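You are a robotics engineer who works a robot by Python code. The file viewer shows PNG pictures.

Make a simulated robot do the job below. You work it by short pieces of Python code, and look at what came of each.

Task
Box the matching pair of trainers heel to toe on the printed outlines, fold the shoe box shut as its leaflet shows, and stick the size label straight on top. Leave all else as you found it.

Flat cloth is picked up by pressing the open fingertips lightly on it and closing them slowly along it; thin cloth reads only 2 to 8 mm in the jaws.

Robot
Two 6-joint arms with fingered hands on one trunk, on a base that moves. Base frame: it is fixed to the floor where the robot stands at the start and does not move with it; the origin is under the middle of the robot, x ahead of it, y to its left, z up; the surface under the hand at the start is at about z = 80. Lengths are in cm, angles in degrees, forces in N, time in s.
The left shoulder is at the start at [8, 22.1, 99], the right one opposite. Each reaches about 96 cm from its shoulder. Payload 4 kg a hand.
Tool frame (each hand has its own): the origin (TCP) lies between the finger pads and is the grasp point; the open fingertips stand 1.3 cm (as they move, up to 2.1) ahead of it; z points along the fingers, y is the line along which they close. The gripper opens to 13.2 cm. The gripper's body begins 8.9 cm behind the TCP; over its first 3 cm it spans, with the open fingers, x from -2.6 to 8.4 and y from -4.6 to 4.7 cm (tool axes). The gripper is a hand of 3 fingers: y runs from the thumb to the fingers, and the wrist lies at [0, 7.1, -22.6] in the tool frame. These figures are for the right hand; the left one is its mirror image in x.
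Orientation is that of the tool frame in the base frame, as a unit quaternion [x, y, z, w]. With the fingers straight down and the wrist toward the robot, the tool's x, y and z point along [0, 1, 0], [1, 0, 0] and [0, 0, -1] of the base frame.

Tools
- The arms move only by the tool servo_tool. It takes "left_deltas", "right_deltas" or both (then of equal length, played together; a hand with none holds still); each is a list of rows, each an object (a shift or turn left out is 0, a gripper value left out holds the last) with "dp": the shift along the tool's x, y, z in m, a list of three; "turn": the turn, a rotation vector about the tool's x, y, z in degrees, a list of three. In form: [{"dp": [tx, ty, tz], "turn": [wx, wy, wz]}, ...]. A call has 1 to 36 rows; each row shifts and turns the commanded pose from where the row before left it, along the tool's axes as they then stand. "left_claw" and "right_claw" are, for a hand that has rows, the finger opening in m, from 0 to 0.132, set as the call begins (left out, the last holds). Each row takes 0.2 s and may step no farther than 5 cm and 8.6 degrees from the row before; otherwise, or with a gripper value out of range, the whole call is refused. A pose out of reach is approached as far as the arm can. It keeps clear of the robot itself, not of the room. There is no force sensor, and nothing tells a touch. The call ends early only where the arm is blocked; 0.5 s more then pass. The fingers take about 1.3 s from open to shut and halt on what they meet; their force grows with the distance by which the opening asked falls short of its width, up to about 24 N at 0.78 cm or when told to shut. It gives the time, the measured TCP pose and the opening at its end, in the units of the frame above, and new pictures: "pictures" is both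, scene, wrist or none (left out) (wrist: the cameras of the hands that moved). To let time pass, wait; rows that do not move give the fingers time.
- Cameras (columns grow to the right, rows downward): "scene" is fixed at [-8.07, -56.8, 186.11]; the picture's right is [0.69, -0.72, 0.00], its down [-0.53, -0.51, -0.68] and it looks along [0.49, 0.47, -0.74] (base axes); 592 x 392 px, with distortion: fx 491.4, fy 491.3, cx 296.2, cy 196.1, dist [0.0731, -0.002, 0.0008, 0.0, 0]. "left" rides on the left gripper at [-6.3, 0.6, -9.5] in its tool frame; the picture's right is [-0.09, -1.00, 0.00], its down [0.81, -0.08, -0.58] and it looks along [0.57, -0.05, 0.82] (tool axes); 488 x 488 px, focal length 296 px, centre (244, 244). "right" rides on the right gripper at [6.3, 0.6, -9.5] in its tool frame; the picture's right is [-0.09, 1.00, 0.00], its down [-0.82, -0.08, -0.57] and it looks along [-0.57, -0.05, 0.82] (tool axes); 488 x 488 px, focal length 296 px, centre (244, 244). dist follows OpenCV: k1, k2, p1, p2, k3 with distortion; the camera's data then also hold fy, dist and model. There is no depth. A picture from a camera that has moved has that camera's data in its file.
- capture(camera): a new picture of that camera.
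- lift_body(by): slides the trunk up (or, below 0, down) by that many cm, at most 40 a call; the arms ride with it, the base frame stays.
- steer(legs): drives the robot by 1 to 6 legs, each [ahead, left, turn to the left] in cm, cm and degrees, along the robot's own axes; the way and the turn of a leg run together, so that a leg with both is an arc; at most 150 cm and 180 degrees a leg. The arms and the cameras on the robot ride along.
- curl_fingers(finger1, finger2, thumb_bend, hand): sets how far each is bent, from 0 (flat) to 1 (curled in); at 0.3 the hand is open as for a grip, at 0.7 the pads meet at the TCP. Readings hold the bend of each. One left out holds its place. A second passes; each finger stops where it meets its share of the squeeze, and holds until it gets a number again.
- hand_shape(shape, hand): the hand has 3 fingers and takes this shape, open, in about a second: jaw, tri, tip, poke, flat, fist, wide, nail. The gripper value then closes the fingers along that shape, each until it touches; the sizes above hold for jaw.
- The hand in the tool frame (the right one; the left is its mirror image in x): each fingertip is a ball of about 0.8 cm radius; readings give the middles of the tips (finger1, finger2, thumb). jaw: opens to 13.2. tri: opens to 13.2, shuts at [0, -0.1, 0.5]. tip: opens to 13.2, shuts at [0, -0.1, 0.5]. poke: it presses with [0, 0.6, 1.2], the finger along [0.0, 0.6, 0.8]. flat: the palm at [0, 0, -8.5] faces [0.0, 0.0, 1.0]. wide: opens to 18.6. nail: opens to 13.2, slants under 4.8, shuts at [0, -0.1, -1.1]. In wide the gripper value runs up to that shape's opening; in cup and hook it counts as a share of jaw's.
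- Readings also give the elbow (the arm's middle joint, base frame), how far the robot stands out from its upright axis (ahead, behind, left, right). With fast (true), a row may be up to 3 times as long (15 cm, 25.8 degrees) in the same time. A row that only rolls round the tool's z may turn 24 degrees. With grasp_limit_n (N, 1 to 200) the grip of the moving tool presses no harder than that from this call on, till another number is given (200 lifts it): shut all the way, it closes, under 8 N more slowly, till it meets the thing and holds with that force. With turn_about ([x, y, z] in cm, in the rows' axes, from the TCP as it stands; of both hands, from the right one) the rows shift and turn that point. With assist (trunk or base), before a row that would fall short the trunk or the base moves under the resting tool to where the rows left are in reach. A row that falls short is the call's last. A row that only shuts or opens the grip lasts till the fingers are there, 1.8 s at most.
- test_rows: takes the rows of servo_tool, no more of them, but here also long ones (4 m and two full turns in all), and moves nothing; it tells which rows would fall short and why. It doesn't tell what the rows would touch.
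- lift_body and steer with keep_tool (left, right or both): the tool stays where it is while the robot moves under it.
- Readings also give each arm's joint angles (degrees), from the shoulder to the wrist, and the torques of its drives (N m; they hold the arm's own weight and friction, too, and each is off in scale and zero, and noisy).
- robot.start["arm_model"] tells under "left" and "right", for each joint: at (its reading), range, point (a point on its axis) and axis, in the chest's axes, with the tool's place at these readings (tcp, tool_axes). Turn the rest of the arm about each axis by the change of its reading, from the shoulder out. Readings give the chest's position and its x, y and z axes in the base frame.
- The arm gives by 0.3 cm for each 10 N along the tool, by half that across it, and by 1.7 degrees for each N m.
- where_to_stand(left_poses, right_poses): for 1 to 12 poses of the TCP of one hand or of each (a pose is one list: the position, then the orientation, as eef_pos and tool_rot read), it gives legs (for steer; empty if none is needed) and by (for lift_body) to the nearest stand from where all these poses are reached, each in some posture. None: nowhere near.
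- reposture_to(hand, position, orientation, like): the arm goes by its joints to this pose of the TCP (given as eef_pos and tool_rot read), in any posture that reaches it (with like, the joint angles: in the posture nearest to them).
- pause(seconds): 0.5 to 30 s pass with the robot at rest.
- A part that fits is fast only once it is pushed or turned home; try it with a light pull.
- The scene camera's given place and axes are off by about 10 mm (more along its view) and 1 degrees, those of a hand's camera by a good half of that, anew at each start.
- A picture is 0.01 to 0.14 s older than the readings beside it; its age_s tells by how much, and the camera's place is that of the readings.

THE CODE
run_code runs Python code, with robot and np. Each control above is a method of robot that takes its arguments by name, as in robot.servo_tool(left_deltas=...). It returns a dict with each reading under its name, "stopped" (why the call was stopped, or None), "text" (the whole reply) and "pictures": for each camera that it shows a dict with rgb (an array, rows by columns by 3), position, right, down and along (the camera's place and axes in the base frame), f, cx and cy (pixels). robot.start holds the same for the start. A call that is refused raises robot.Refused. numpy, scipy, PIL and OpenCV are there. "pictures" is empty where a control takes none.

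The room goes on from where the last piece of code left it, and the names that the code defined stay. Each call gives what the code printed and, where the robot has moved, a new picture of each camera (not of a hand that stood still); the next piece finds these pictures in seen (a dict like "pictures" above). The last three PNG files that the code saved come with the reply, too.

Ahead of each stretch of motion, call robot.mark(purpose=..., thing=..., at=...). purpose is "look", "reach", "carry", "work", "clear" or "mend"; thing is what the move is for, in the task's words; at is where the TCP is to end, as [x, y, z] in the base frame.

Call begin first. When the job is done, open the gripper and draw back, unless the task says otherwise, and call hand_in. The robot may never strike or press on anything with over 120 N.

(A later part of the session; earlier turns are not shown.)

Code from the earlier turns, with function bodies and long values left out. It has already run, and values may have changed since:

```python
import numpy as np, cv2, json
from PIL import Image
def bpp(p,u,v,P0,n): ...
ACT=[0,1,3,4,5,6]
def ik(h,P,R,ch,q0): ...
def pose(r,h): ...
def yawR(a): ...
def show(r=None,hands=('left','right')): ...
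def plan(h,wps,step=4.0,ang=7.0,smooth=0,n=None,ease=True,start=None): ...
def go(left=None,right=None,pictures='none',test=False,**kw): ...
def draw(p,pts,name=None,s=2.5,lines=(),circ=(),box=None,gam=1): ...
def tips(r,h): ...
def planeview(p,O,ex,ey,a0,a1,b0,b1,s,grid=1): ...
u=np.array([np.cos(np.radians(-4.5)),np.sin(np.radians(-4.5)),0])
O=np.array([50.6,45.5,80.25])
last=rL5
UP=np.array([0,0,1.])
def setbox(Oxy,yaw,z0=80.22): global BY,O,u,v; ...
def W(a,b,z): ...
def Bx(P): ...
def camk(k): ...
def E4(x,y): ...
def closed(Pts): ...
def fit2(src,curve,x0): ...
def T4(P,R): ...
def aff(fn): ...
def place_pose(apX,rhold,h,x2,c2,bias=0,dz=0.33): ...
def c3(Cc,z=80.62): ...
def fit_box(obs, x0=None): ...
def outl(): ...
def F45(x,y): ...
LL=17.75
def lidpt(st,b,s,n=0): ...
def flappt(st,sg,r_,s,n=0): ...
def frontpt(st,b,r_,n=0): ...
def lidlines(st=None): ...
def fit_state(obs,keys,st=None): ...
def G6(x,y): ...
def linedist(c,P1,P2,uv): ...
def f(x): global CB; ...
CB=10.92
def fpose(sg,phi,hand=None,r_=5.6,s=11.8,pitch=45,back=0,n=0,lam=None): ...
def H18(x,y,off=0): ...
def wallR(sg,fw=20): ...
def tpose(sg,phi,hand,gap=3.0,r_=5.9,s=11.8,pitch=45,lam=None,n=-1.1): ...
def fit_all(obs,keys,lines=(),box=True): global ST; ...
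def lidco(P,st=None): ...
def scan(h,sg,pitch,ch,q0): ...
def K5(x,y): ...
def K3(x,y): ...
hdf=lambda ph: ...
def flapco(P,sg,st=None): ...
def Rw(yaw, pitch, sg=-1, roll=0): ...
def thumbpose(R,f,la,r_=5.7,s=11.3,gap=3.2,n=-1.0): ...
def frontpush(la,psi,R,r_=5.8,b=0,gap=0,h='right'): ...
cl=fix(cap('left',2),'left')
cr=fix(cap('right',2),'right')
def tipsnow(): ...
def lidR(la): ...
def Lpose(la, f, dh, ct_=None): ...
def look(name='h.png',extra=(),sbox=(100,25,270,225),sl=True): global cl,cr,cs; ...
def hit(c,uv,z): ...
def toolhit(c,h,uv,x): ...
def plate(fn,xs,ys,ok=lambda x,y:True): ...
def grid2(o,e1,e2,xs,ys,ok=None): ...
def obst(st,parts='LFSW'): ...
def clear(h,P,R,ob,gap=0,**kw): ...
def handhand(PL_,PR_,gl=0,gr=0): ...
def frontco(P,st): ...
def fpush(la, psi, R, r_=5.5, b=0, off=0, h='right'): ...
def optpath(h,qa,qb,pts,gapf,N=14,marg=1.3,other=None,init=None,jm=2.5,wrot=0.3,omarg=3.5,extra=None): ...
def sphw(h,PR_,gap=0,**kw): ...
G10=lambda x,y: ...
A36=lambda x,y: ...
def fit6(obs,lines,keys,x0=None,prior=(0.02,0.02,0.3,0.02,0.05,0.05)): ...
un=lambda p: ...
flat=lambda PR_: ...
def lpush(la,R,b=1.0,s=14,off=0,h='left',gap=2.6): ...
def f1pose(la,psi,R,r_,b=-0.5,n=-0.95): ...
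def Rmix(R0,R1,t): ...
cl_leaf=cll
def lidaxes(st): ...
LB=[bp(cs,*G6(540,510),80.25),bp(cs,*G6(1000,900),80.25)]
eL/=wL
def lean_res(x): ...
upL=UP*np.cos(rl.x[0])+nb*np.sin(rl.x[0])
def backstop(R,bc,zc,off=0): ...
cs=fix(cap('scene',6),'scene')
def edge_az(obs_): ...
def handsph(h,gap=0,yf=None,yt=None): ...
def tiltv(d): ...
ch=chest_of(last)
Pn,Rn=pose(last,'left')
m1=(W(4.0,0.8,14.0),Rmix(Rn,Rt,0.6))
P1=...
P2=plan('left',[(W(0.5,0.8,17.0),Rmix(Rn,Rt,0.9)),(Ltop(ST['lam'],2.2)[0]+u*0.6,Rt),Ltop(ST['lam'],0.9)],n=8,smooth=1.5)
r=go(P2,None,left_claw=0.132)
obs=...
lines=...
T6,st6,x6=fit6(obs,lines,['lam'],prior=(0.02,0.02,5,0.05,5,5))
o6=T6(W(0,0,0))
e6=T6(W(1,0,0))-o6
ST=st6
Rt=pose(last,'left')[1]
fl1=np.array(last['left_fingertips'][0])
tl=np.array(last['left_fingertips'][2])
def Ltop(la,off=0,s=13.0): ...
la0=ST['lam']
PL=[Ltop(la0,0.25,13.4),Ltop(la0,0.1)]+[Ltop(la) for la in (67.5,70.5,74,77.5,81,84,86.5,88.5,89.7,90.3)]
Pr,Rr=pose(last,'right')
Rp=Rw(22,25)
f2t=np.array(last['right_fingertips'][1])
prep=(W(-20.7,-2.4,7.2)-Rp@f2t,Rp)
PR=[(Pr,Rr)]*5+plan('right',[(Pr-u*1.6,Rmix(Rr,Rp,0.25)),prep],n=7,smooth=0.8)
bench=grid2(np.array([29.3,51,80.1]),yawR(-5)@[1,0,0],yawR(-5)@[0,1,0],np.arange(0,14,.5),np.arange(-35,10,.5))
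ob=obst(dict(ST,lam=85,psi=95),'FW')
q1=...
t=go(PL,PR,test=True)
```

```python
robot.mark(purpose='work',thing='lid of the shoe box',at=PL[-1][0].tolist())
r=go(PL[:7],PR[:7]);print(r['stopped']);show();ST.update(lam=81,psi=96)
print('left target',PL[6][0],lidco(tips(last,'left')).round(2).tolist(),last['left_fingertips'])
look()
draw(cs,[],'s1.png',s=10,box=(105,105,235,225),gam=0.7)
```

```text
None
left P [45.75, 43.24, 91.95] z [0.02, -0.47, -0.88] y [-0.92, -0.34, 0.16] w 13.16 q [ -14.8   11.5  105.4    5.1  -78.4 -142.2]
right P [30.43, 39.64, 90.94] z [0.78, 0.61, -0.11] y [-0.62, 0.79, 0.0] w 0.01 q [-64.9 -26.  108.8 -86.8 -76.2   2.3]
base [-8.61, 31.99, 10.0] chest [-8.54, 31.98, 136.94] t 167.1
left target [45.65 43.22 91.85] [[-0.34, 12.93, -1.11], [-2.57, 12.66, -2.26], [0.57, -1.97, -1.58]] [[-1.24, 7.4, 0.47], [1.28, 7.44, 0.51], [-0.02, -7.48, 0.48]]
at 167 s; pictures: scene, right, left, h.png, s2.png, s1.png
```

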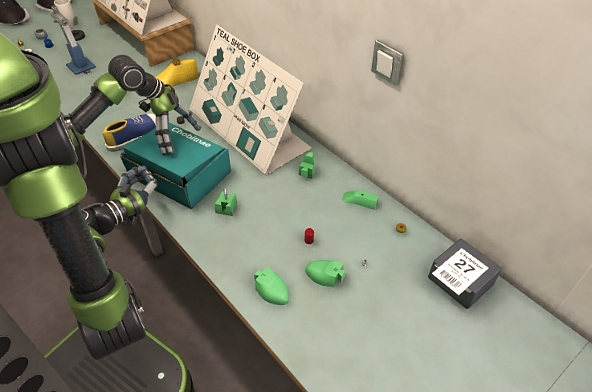

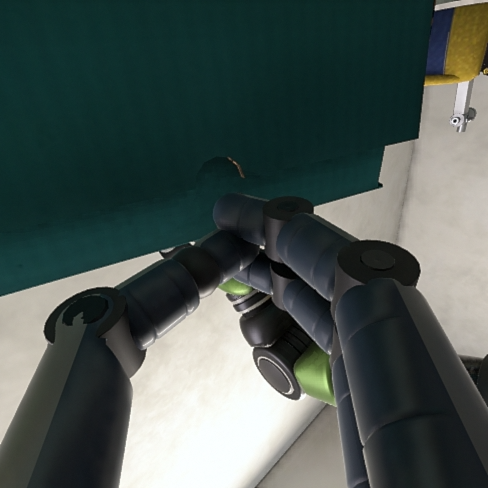

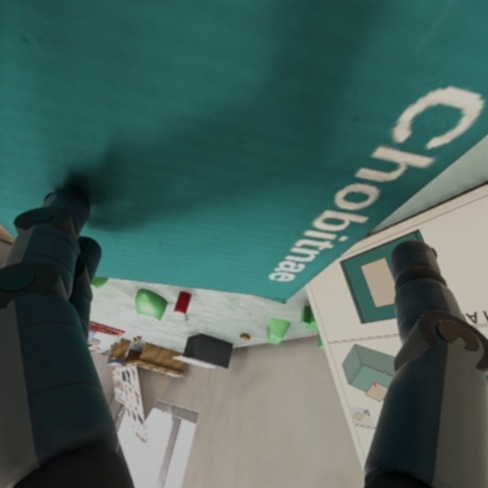

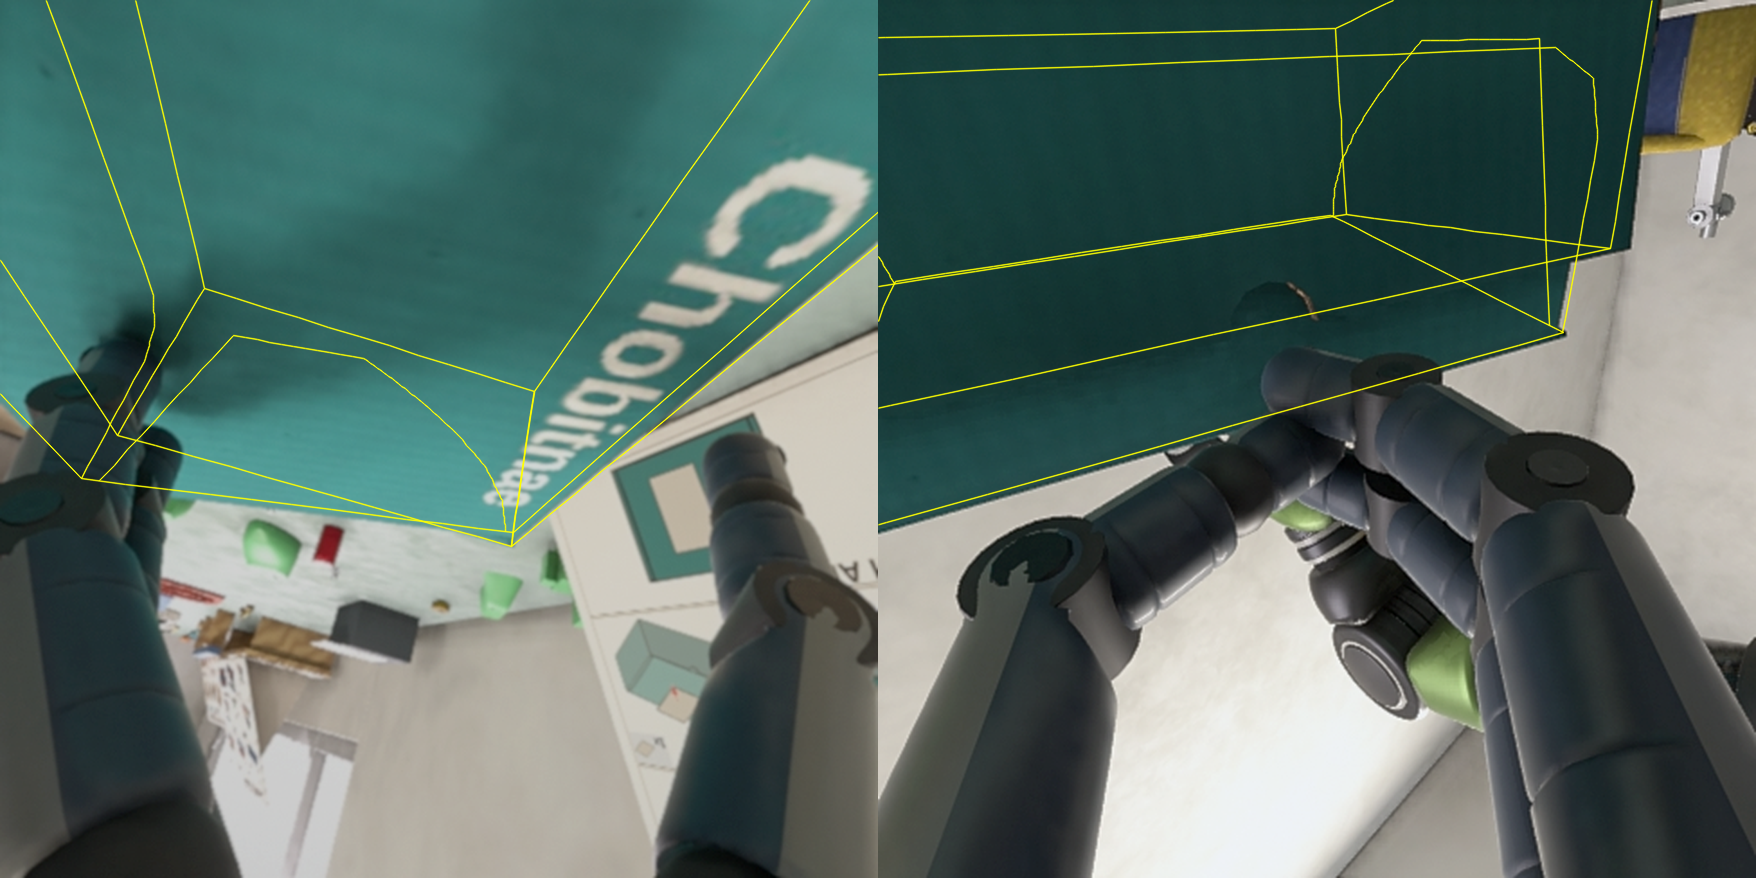

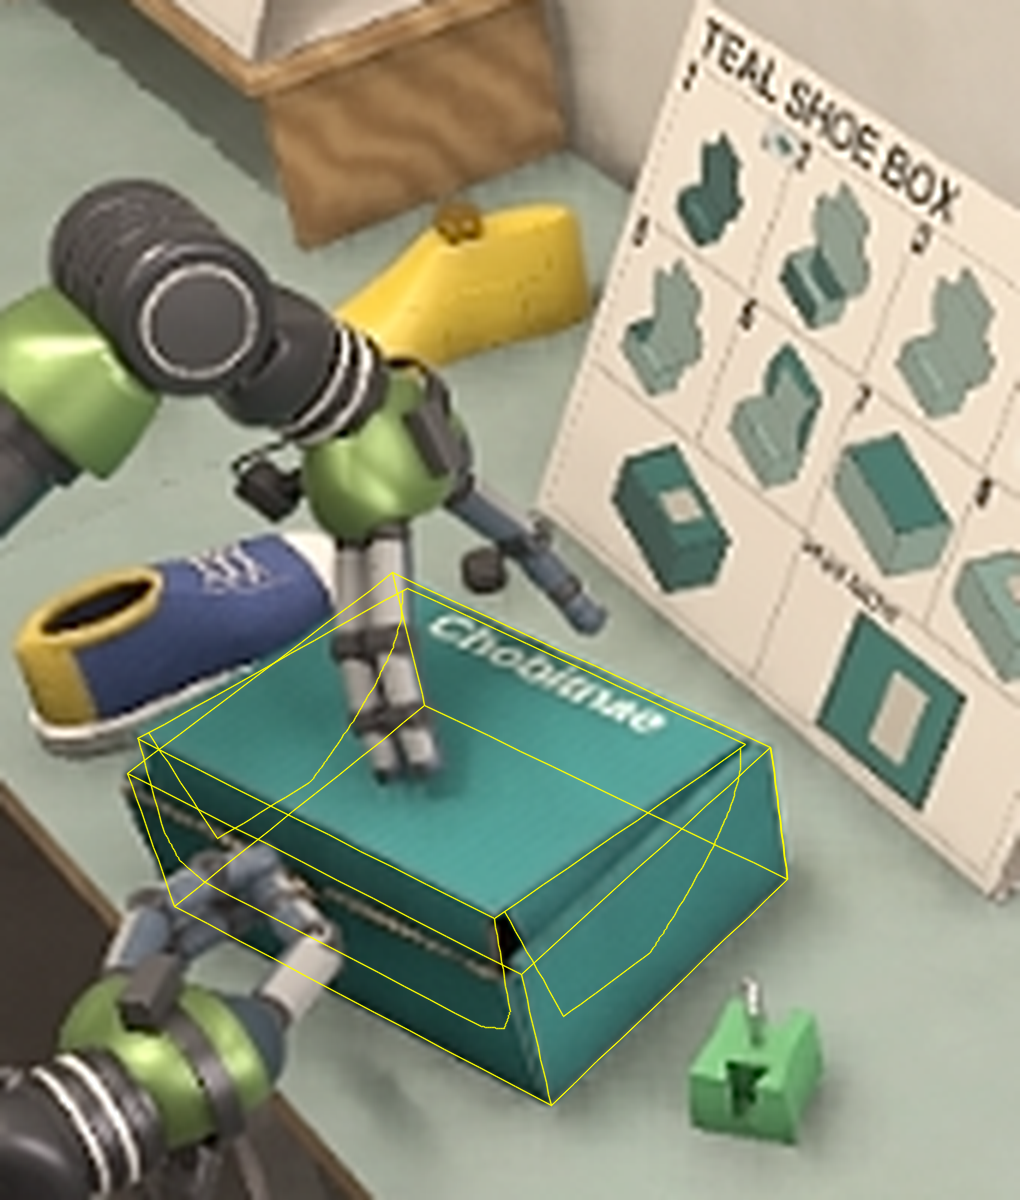

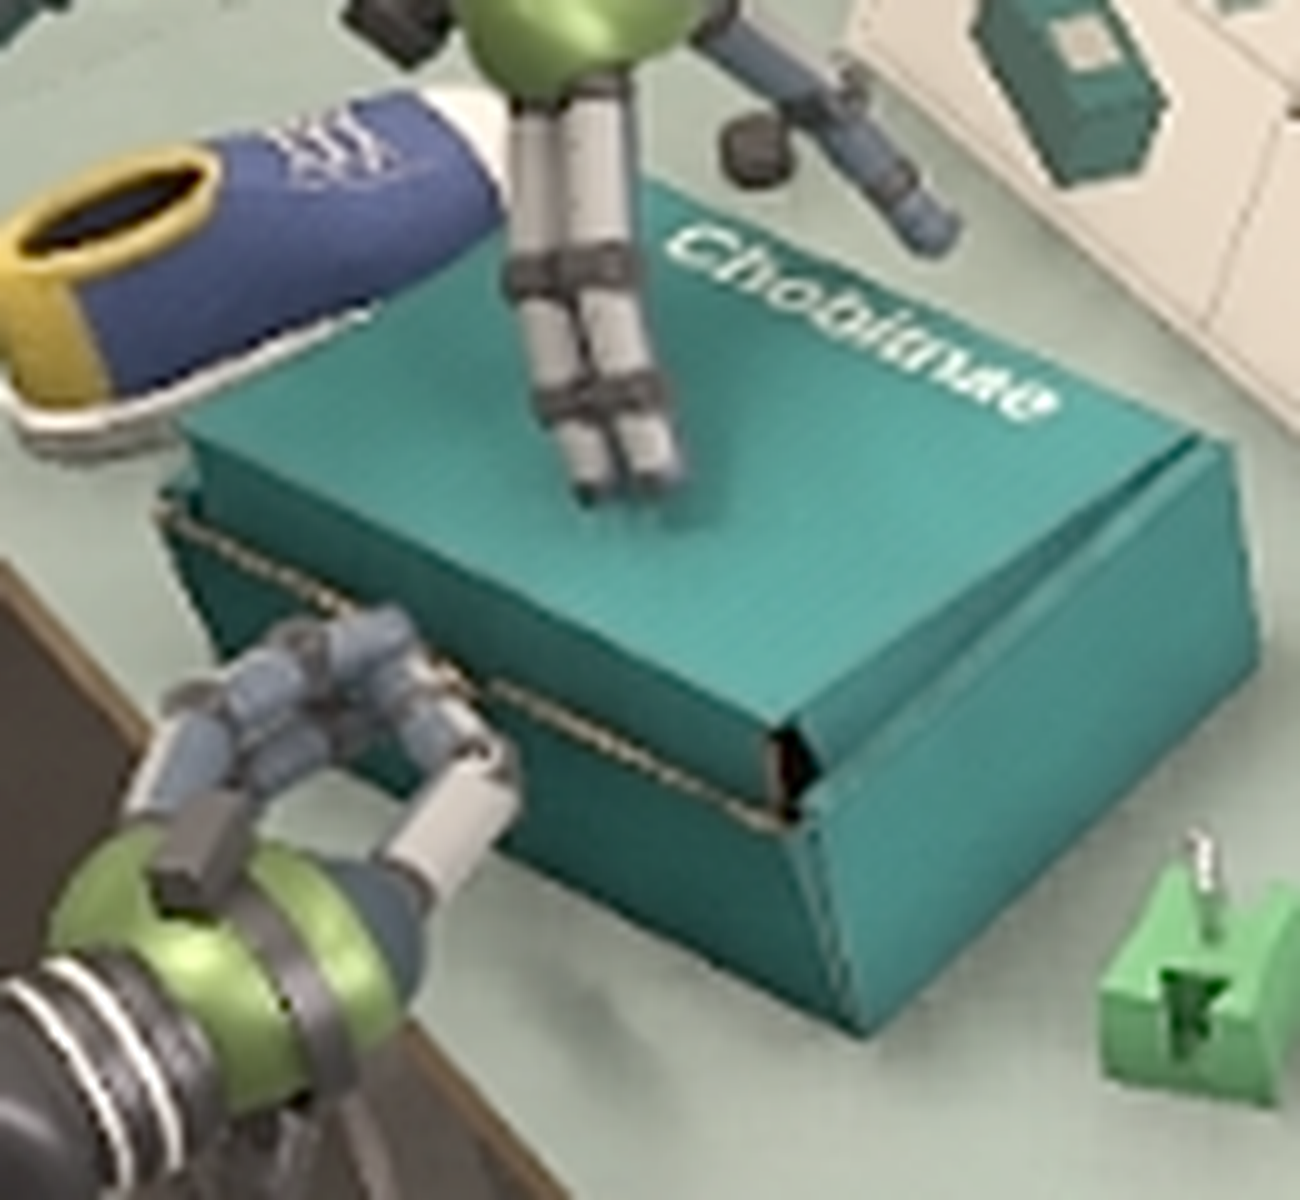

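```python
r=go(PL[7:],PR[7:]);print(r['stopped']);show();ST.update(lam=90,psi=91)
print('left target',PL[-1][0],lidco(tips(last,'left')).round(2).tolist(),last['left_fingertips'],Bx(tips(last,'left')[2]))
look()
draw(cs,[],'s1.png',s=10,box=(105,105,235,225),gam=0.7)
```

```text
None
left P [45.34, 43.09, 89.83] z [0.03, -0.47, -0.88] y [-0.92, -0.35, 0.16] w 13.18 q [ -15.1    9.5  104.3    4.5  -74.8 -142. ]
right P [30.78, 37.17, 86.54] z [0.74, 0.52, -0.42] y [-0.58, 0.82, -0.0] w 0.01 q [-60.8 -26.2 113.5 -71.3 -78.2 -17.9]
base [-8.6, 31.99, 10.0] chest [-8.51, 31.98, 136.94] t 168.8
left target [45.35 43.15 89.76] [[-0.55, 12.96, -0.83], [-2.69, 12.57, -2.04], [0.58, -1.76, 0.82]] [[-1.21, 7.33, 0.61], [1.28, 7.44, 0.51], [-0.02, -7.48, 0.48]] [1.38 0.58 8.02]
at 169 s; pictures: scene, right, left, h.png, s2.png, s1.png
```

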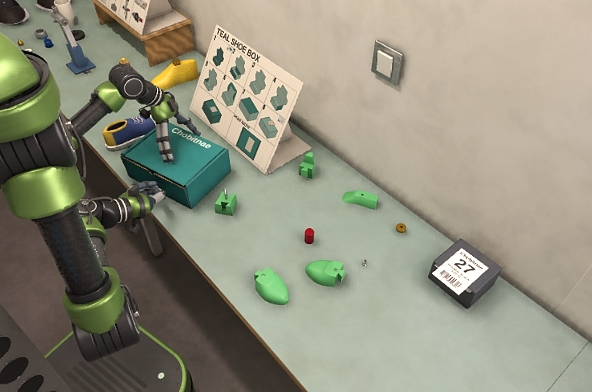

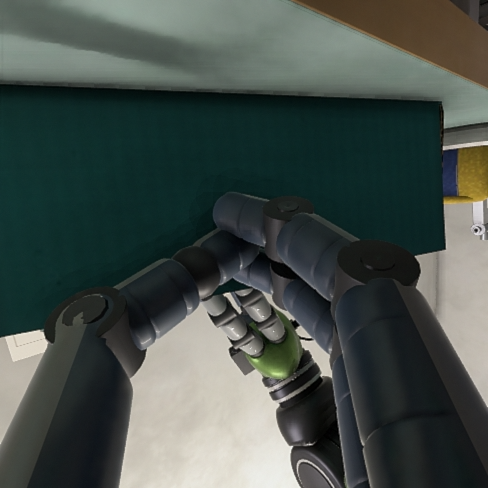

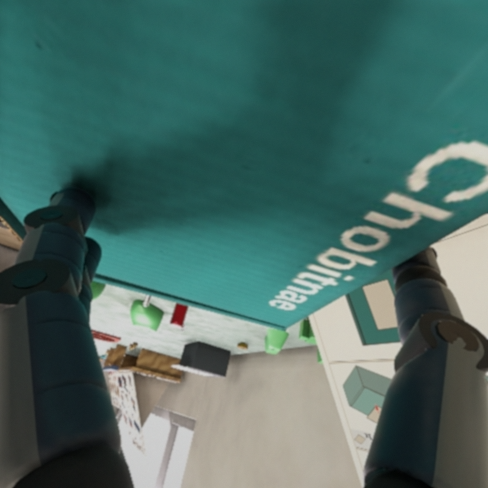

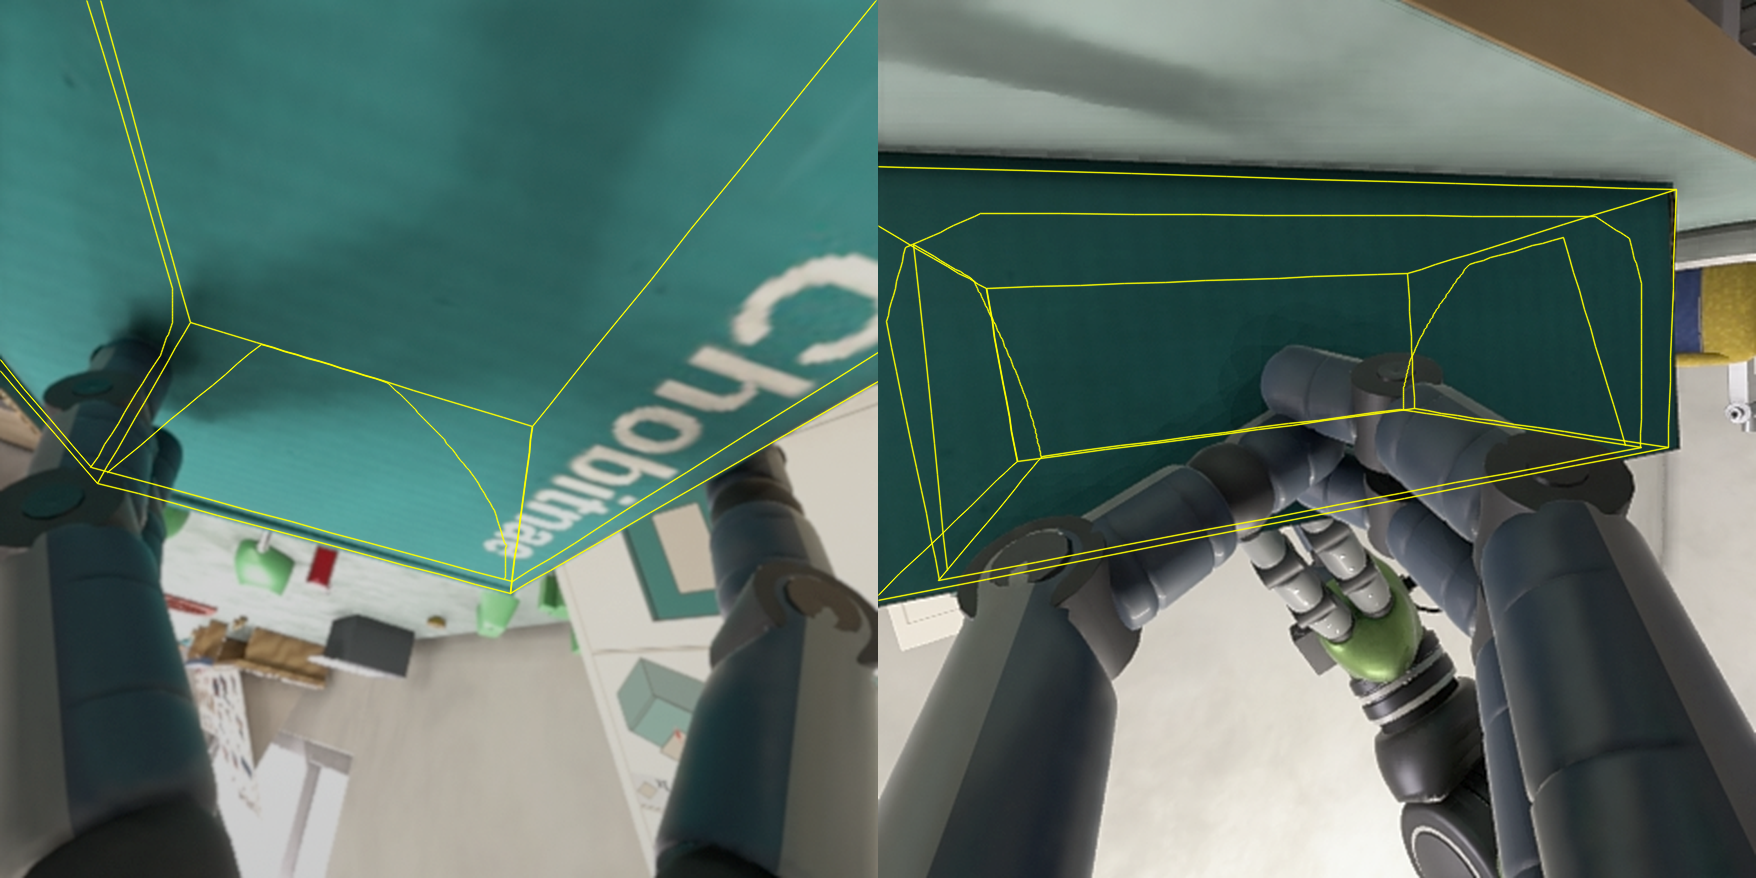

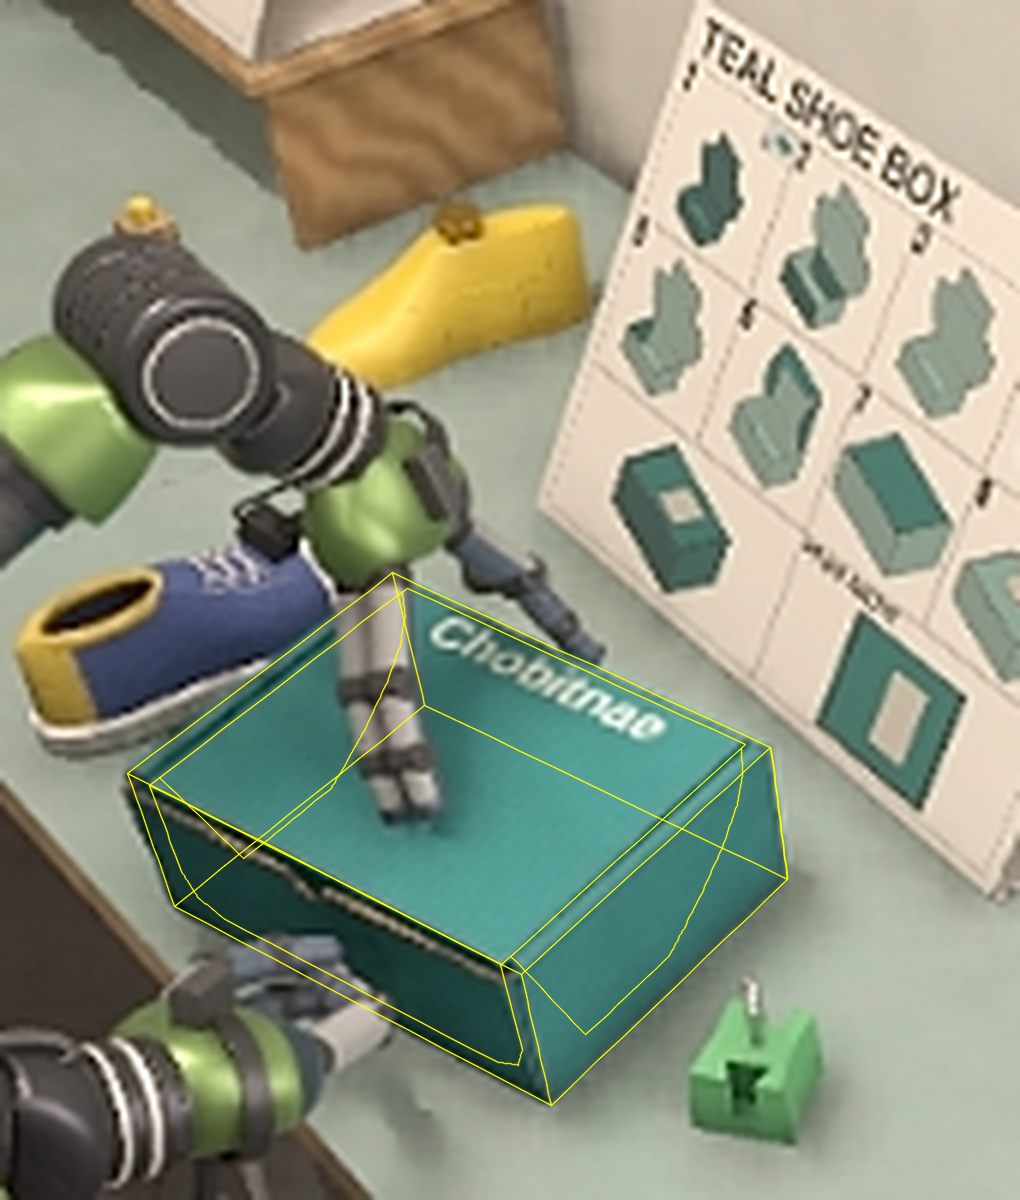

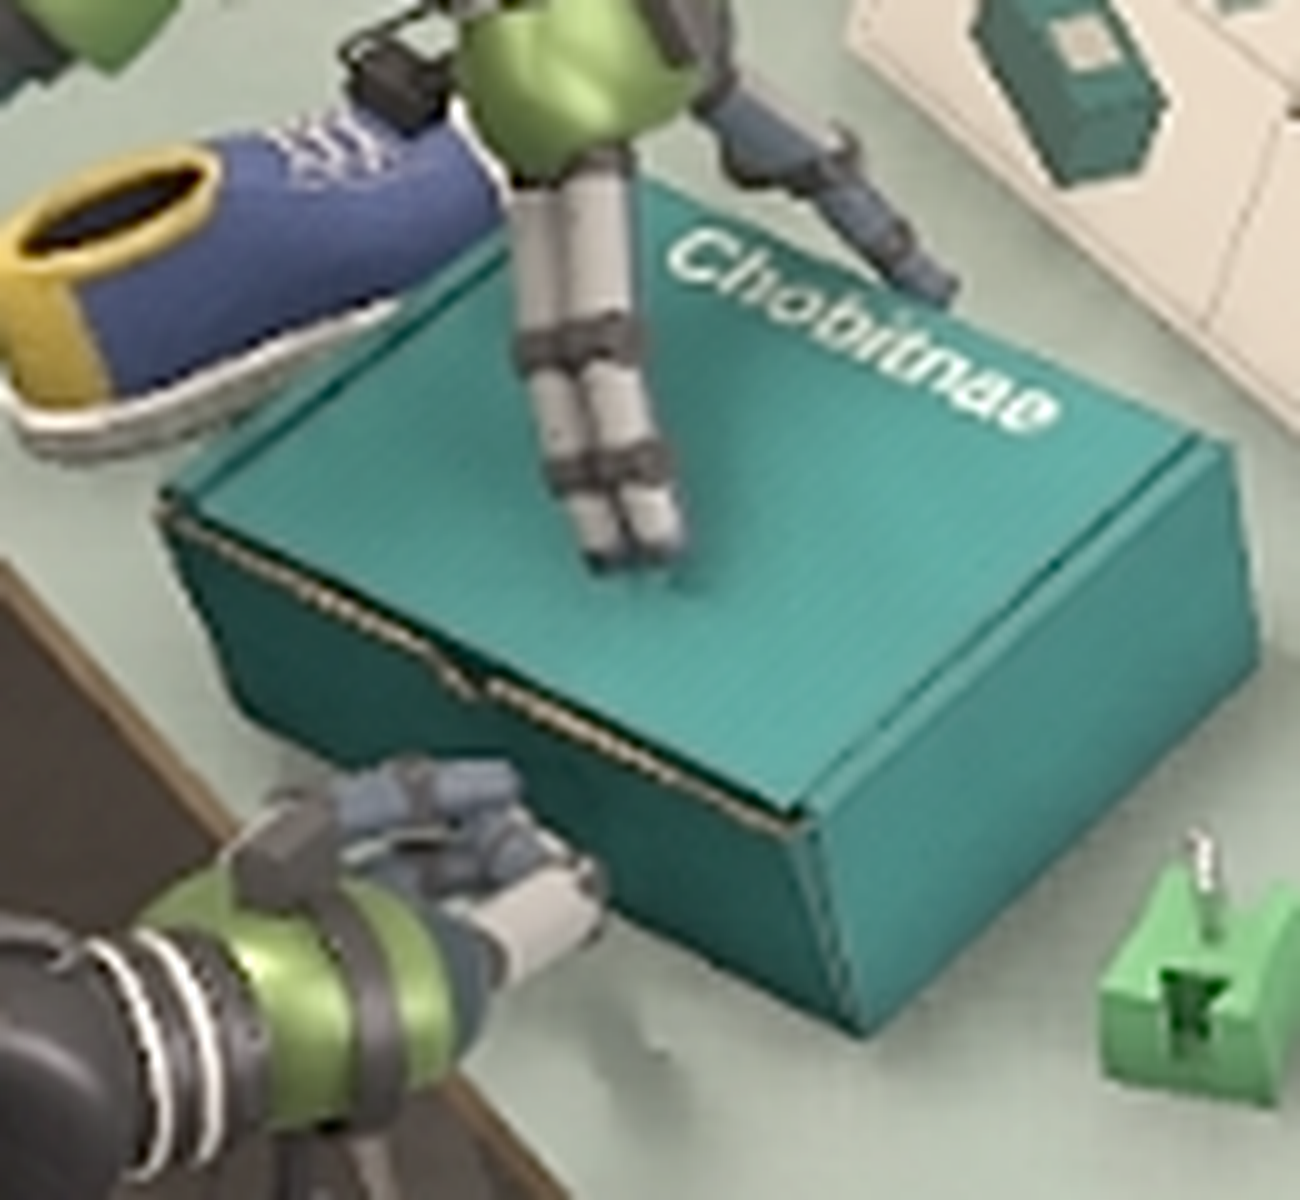

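```python
Rp=pose(last,'right')[1];f2t=np.array(last['right_fingertips'][1]);c=Bx(tips(last,'right')[1]);print(c)
PR=[(W(a_,c[1],c[2])-Rp@f2t,Rp) for a_ in (-20.2,-19.7,-19.3,-18.95,-18.6,-18.3)]
robot.mark(purpose='work',thing='front wall of the shoe box',at=PR[-1][0].tolist())
r=go(None,PR);print(r['stopped']);show()
print(Bx(tips(last,'right')[1]),last['right_fingertips'],Bx(tips(last,'left')[2]),last['left_fingertips'])
look()
draw(cs,[],'s1.png',s=10,box=(105,105,235,225),gam=0.7)
```

```text
[-20.75  -2.41   7.19]
None
left P [45.36, 43.25, 89.83] z [0.03, -0.47, -0.88] y [-0.92, -0.35, 0.15] w 13.19 q [ -15.1    9.5  104.2    4.5  -74.5 -142. ]
right P [33.03, 37.61, 86.59] z [0.74, 0.52, -0.42] y [-0.58, 0.82, -0.0] w 0.01 q [-55.6 -24.3 112.3 -71.  -73.5 -20.4]
base [-8.61, 31.99, 10.0] chest [-8.56, 31.98, 136.94] t 170.8
[-18.46  -2.48   7.24] [[1.21, 0.05, 0.34], [-1.11, 0.17, 0.33], [0.02, 0.05, 0.03]] [1.83 0.81 8.2 ] [[-1.14, 7.43, 0.61], [1.28, 7.44, 0.51], [0.05, -7.85, 0.28]]
at 171 s; pictures: scene, right, h.png, s2.png, s1.png
```

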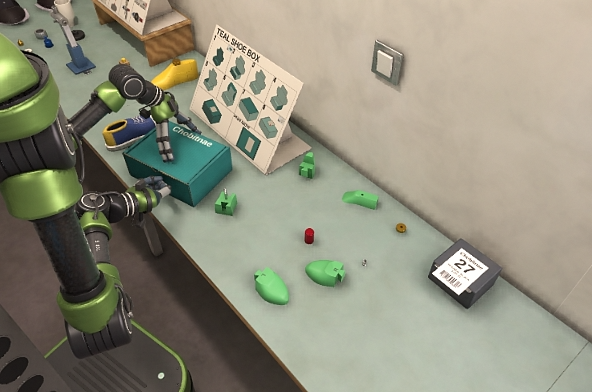

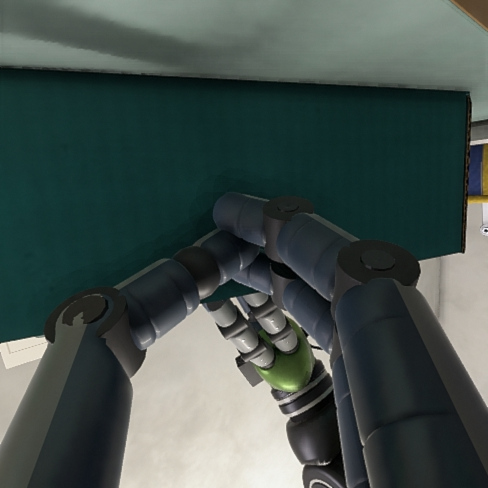

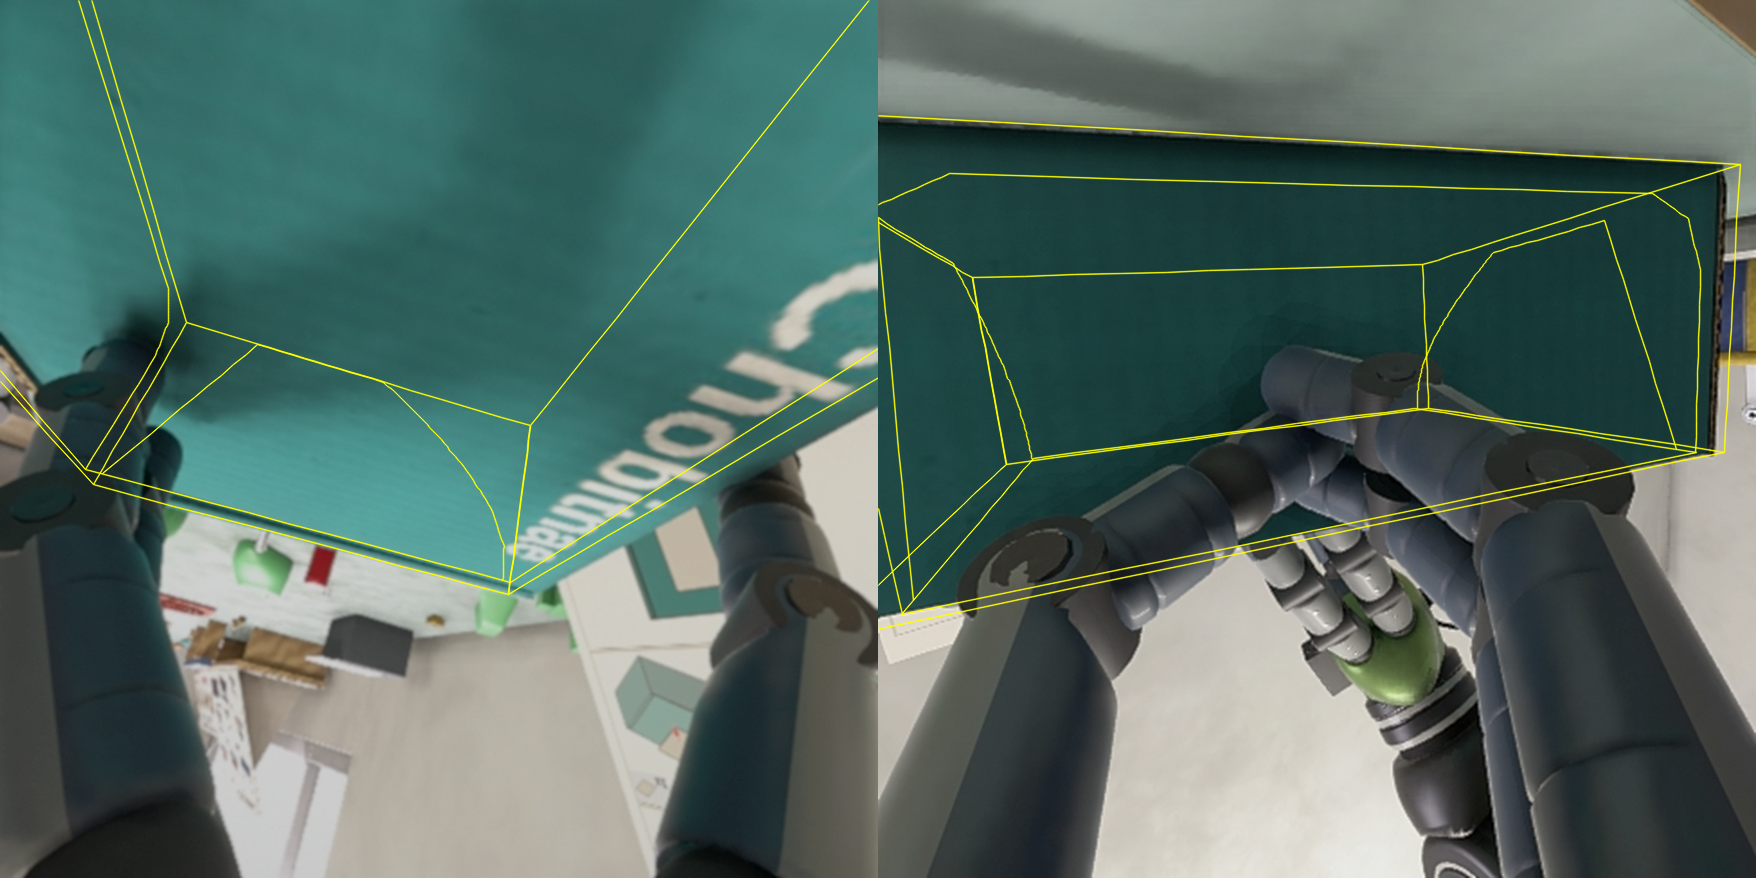

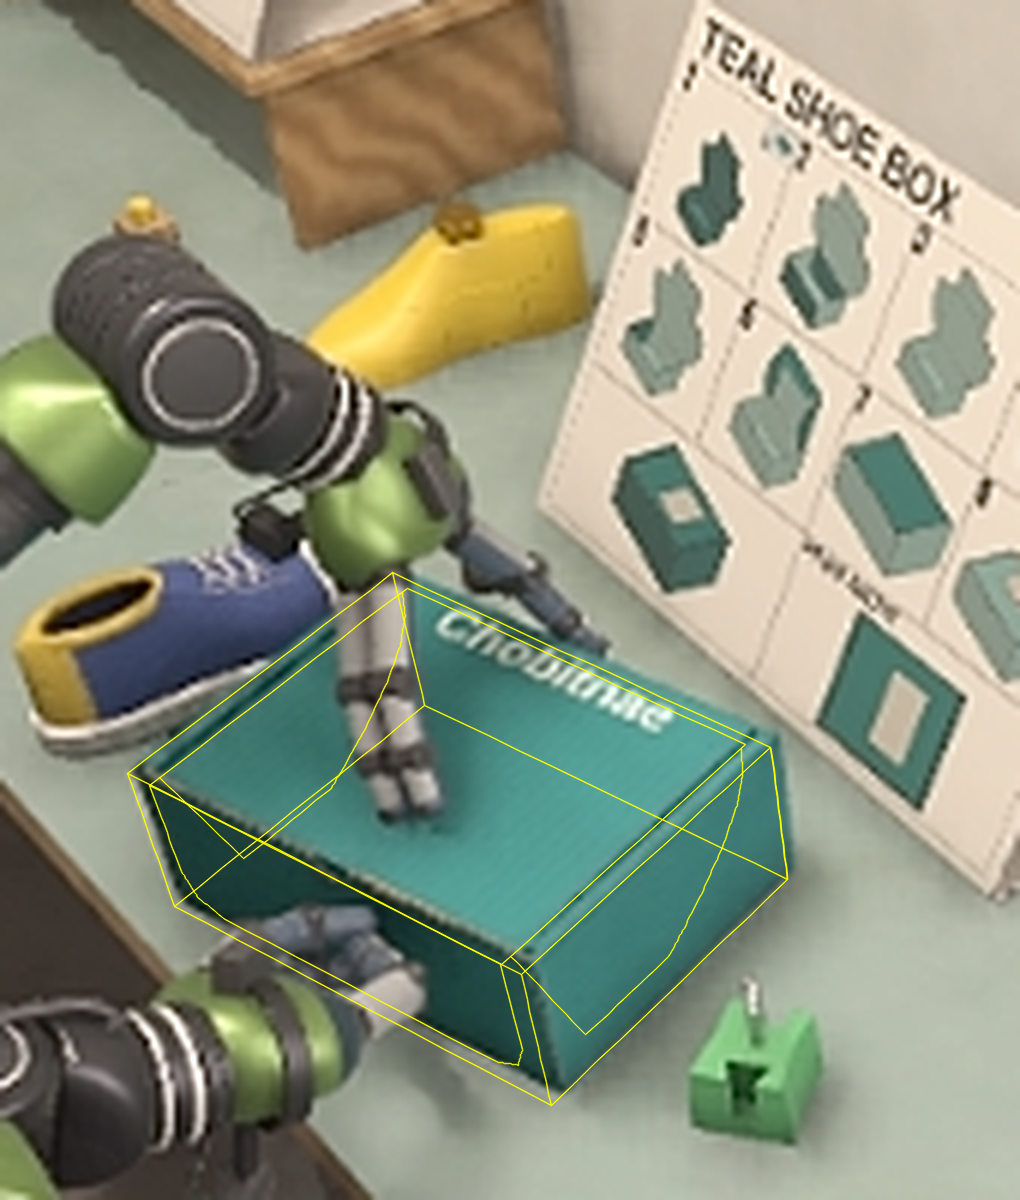

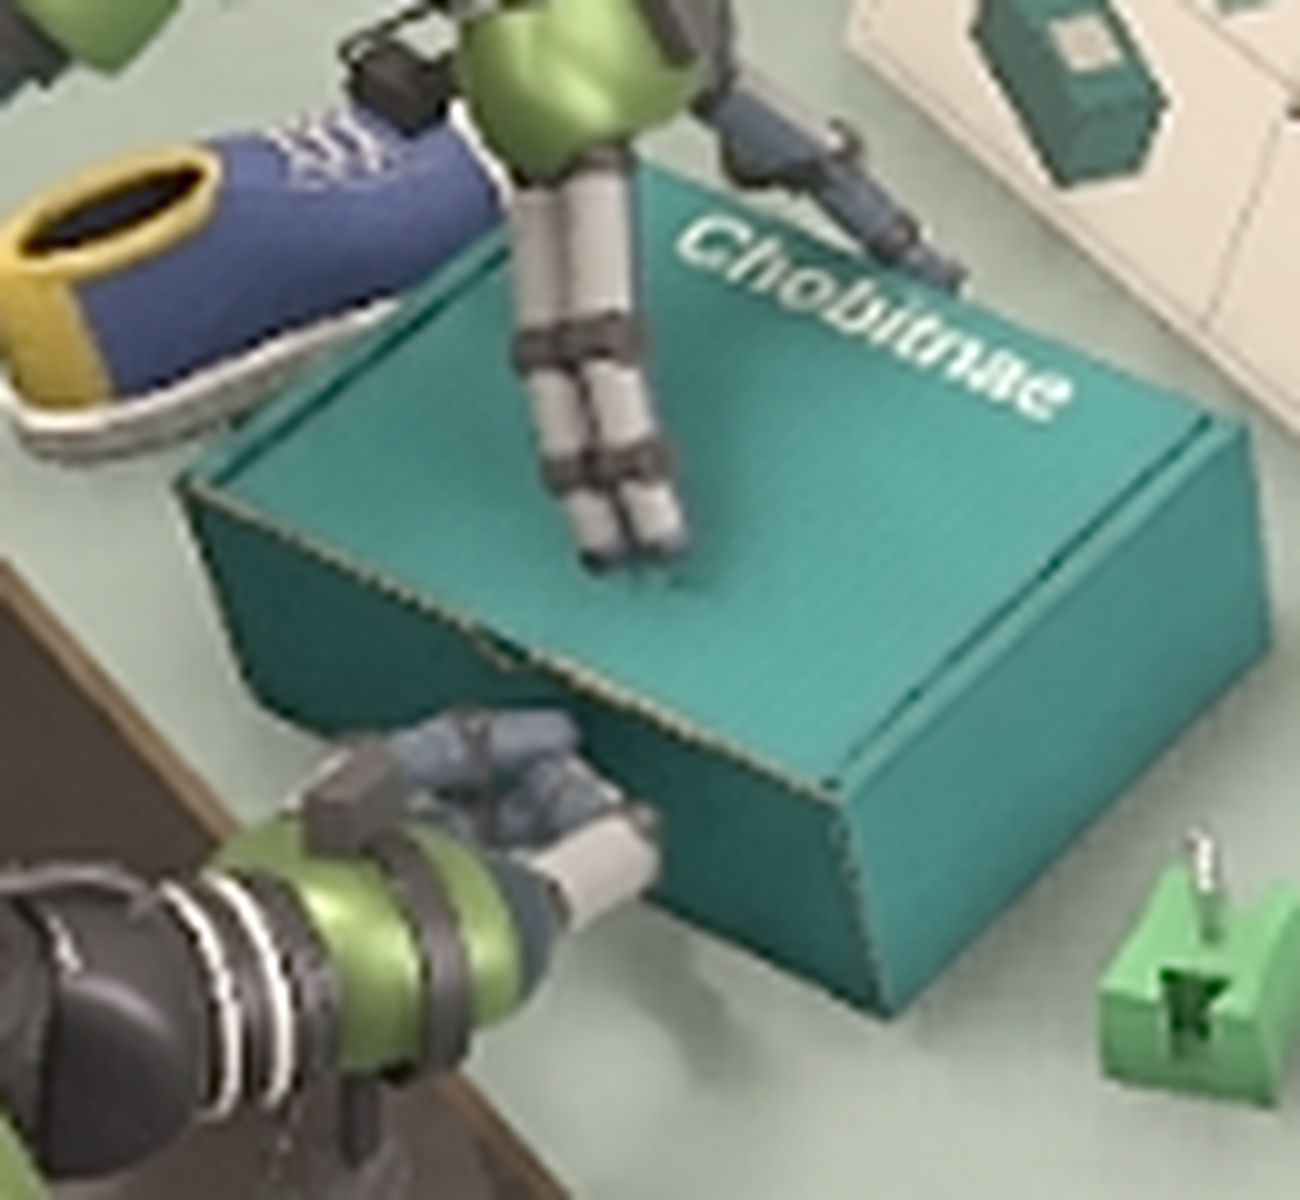

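```python
# leaflet plane: origin right-bottom corner, ex to the right as read, ey up
ex=-eL;O_l=LB[0]
im1=planeview(cl_leaf,O_l,ex,upL,14,43,-1,19,45,grid=0)
im2=planeview(cs,O_l,ex,upL,-1,43,-1,31,30,grid=0)
Image.fromarray(im1).save('a.png');Image.fromarray(im2).save('b.png')
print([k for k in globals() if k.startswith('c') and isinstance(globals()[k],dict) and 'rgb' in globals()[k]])
```

```text
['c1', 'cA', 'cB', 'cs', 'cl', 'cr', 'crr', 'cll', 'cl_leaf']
at 171 s; pictures: a.png, b.png
```

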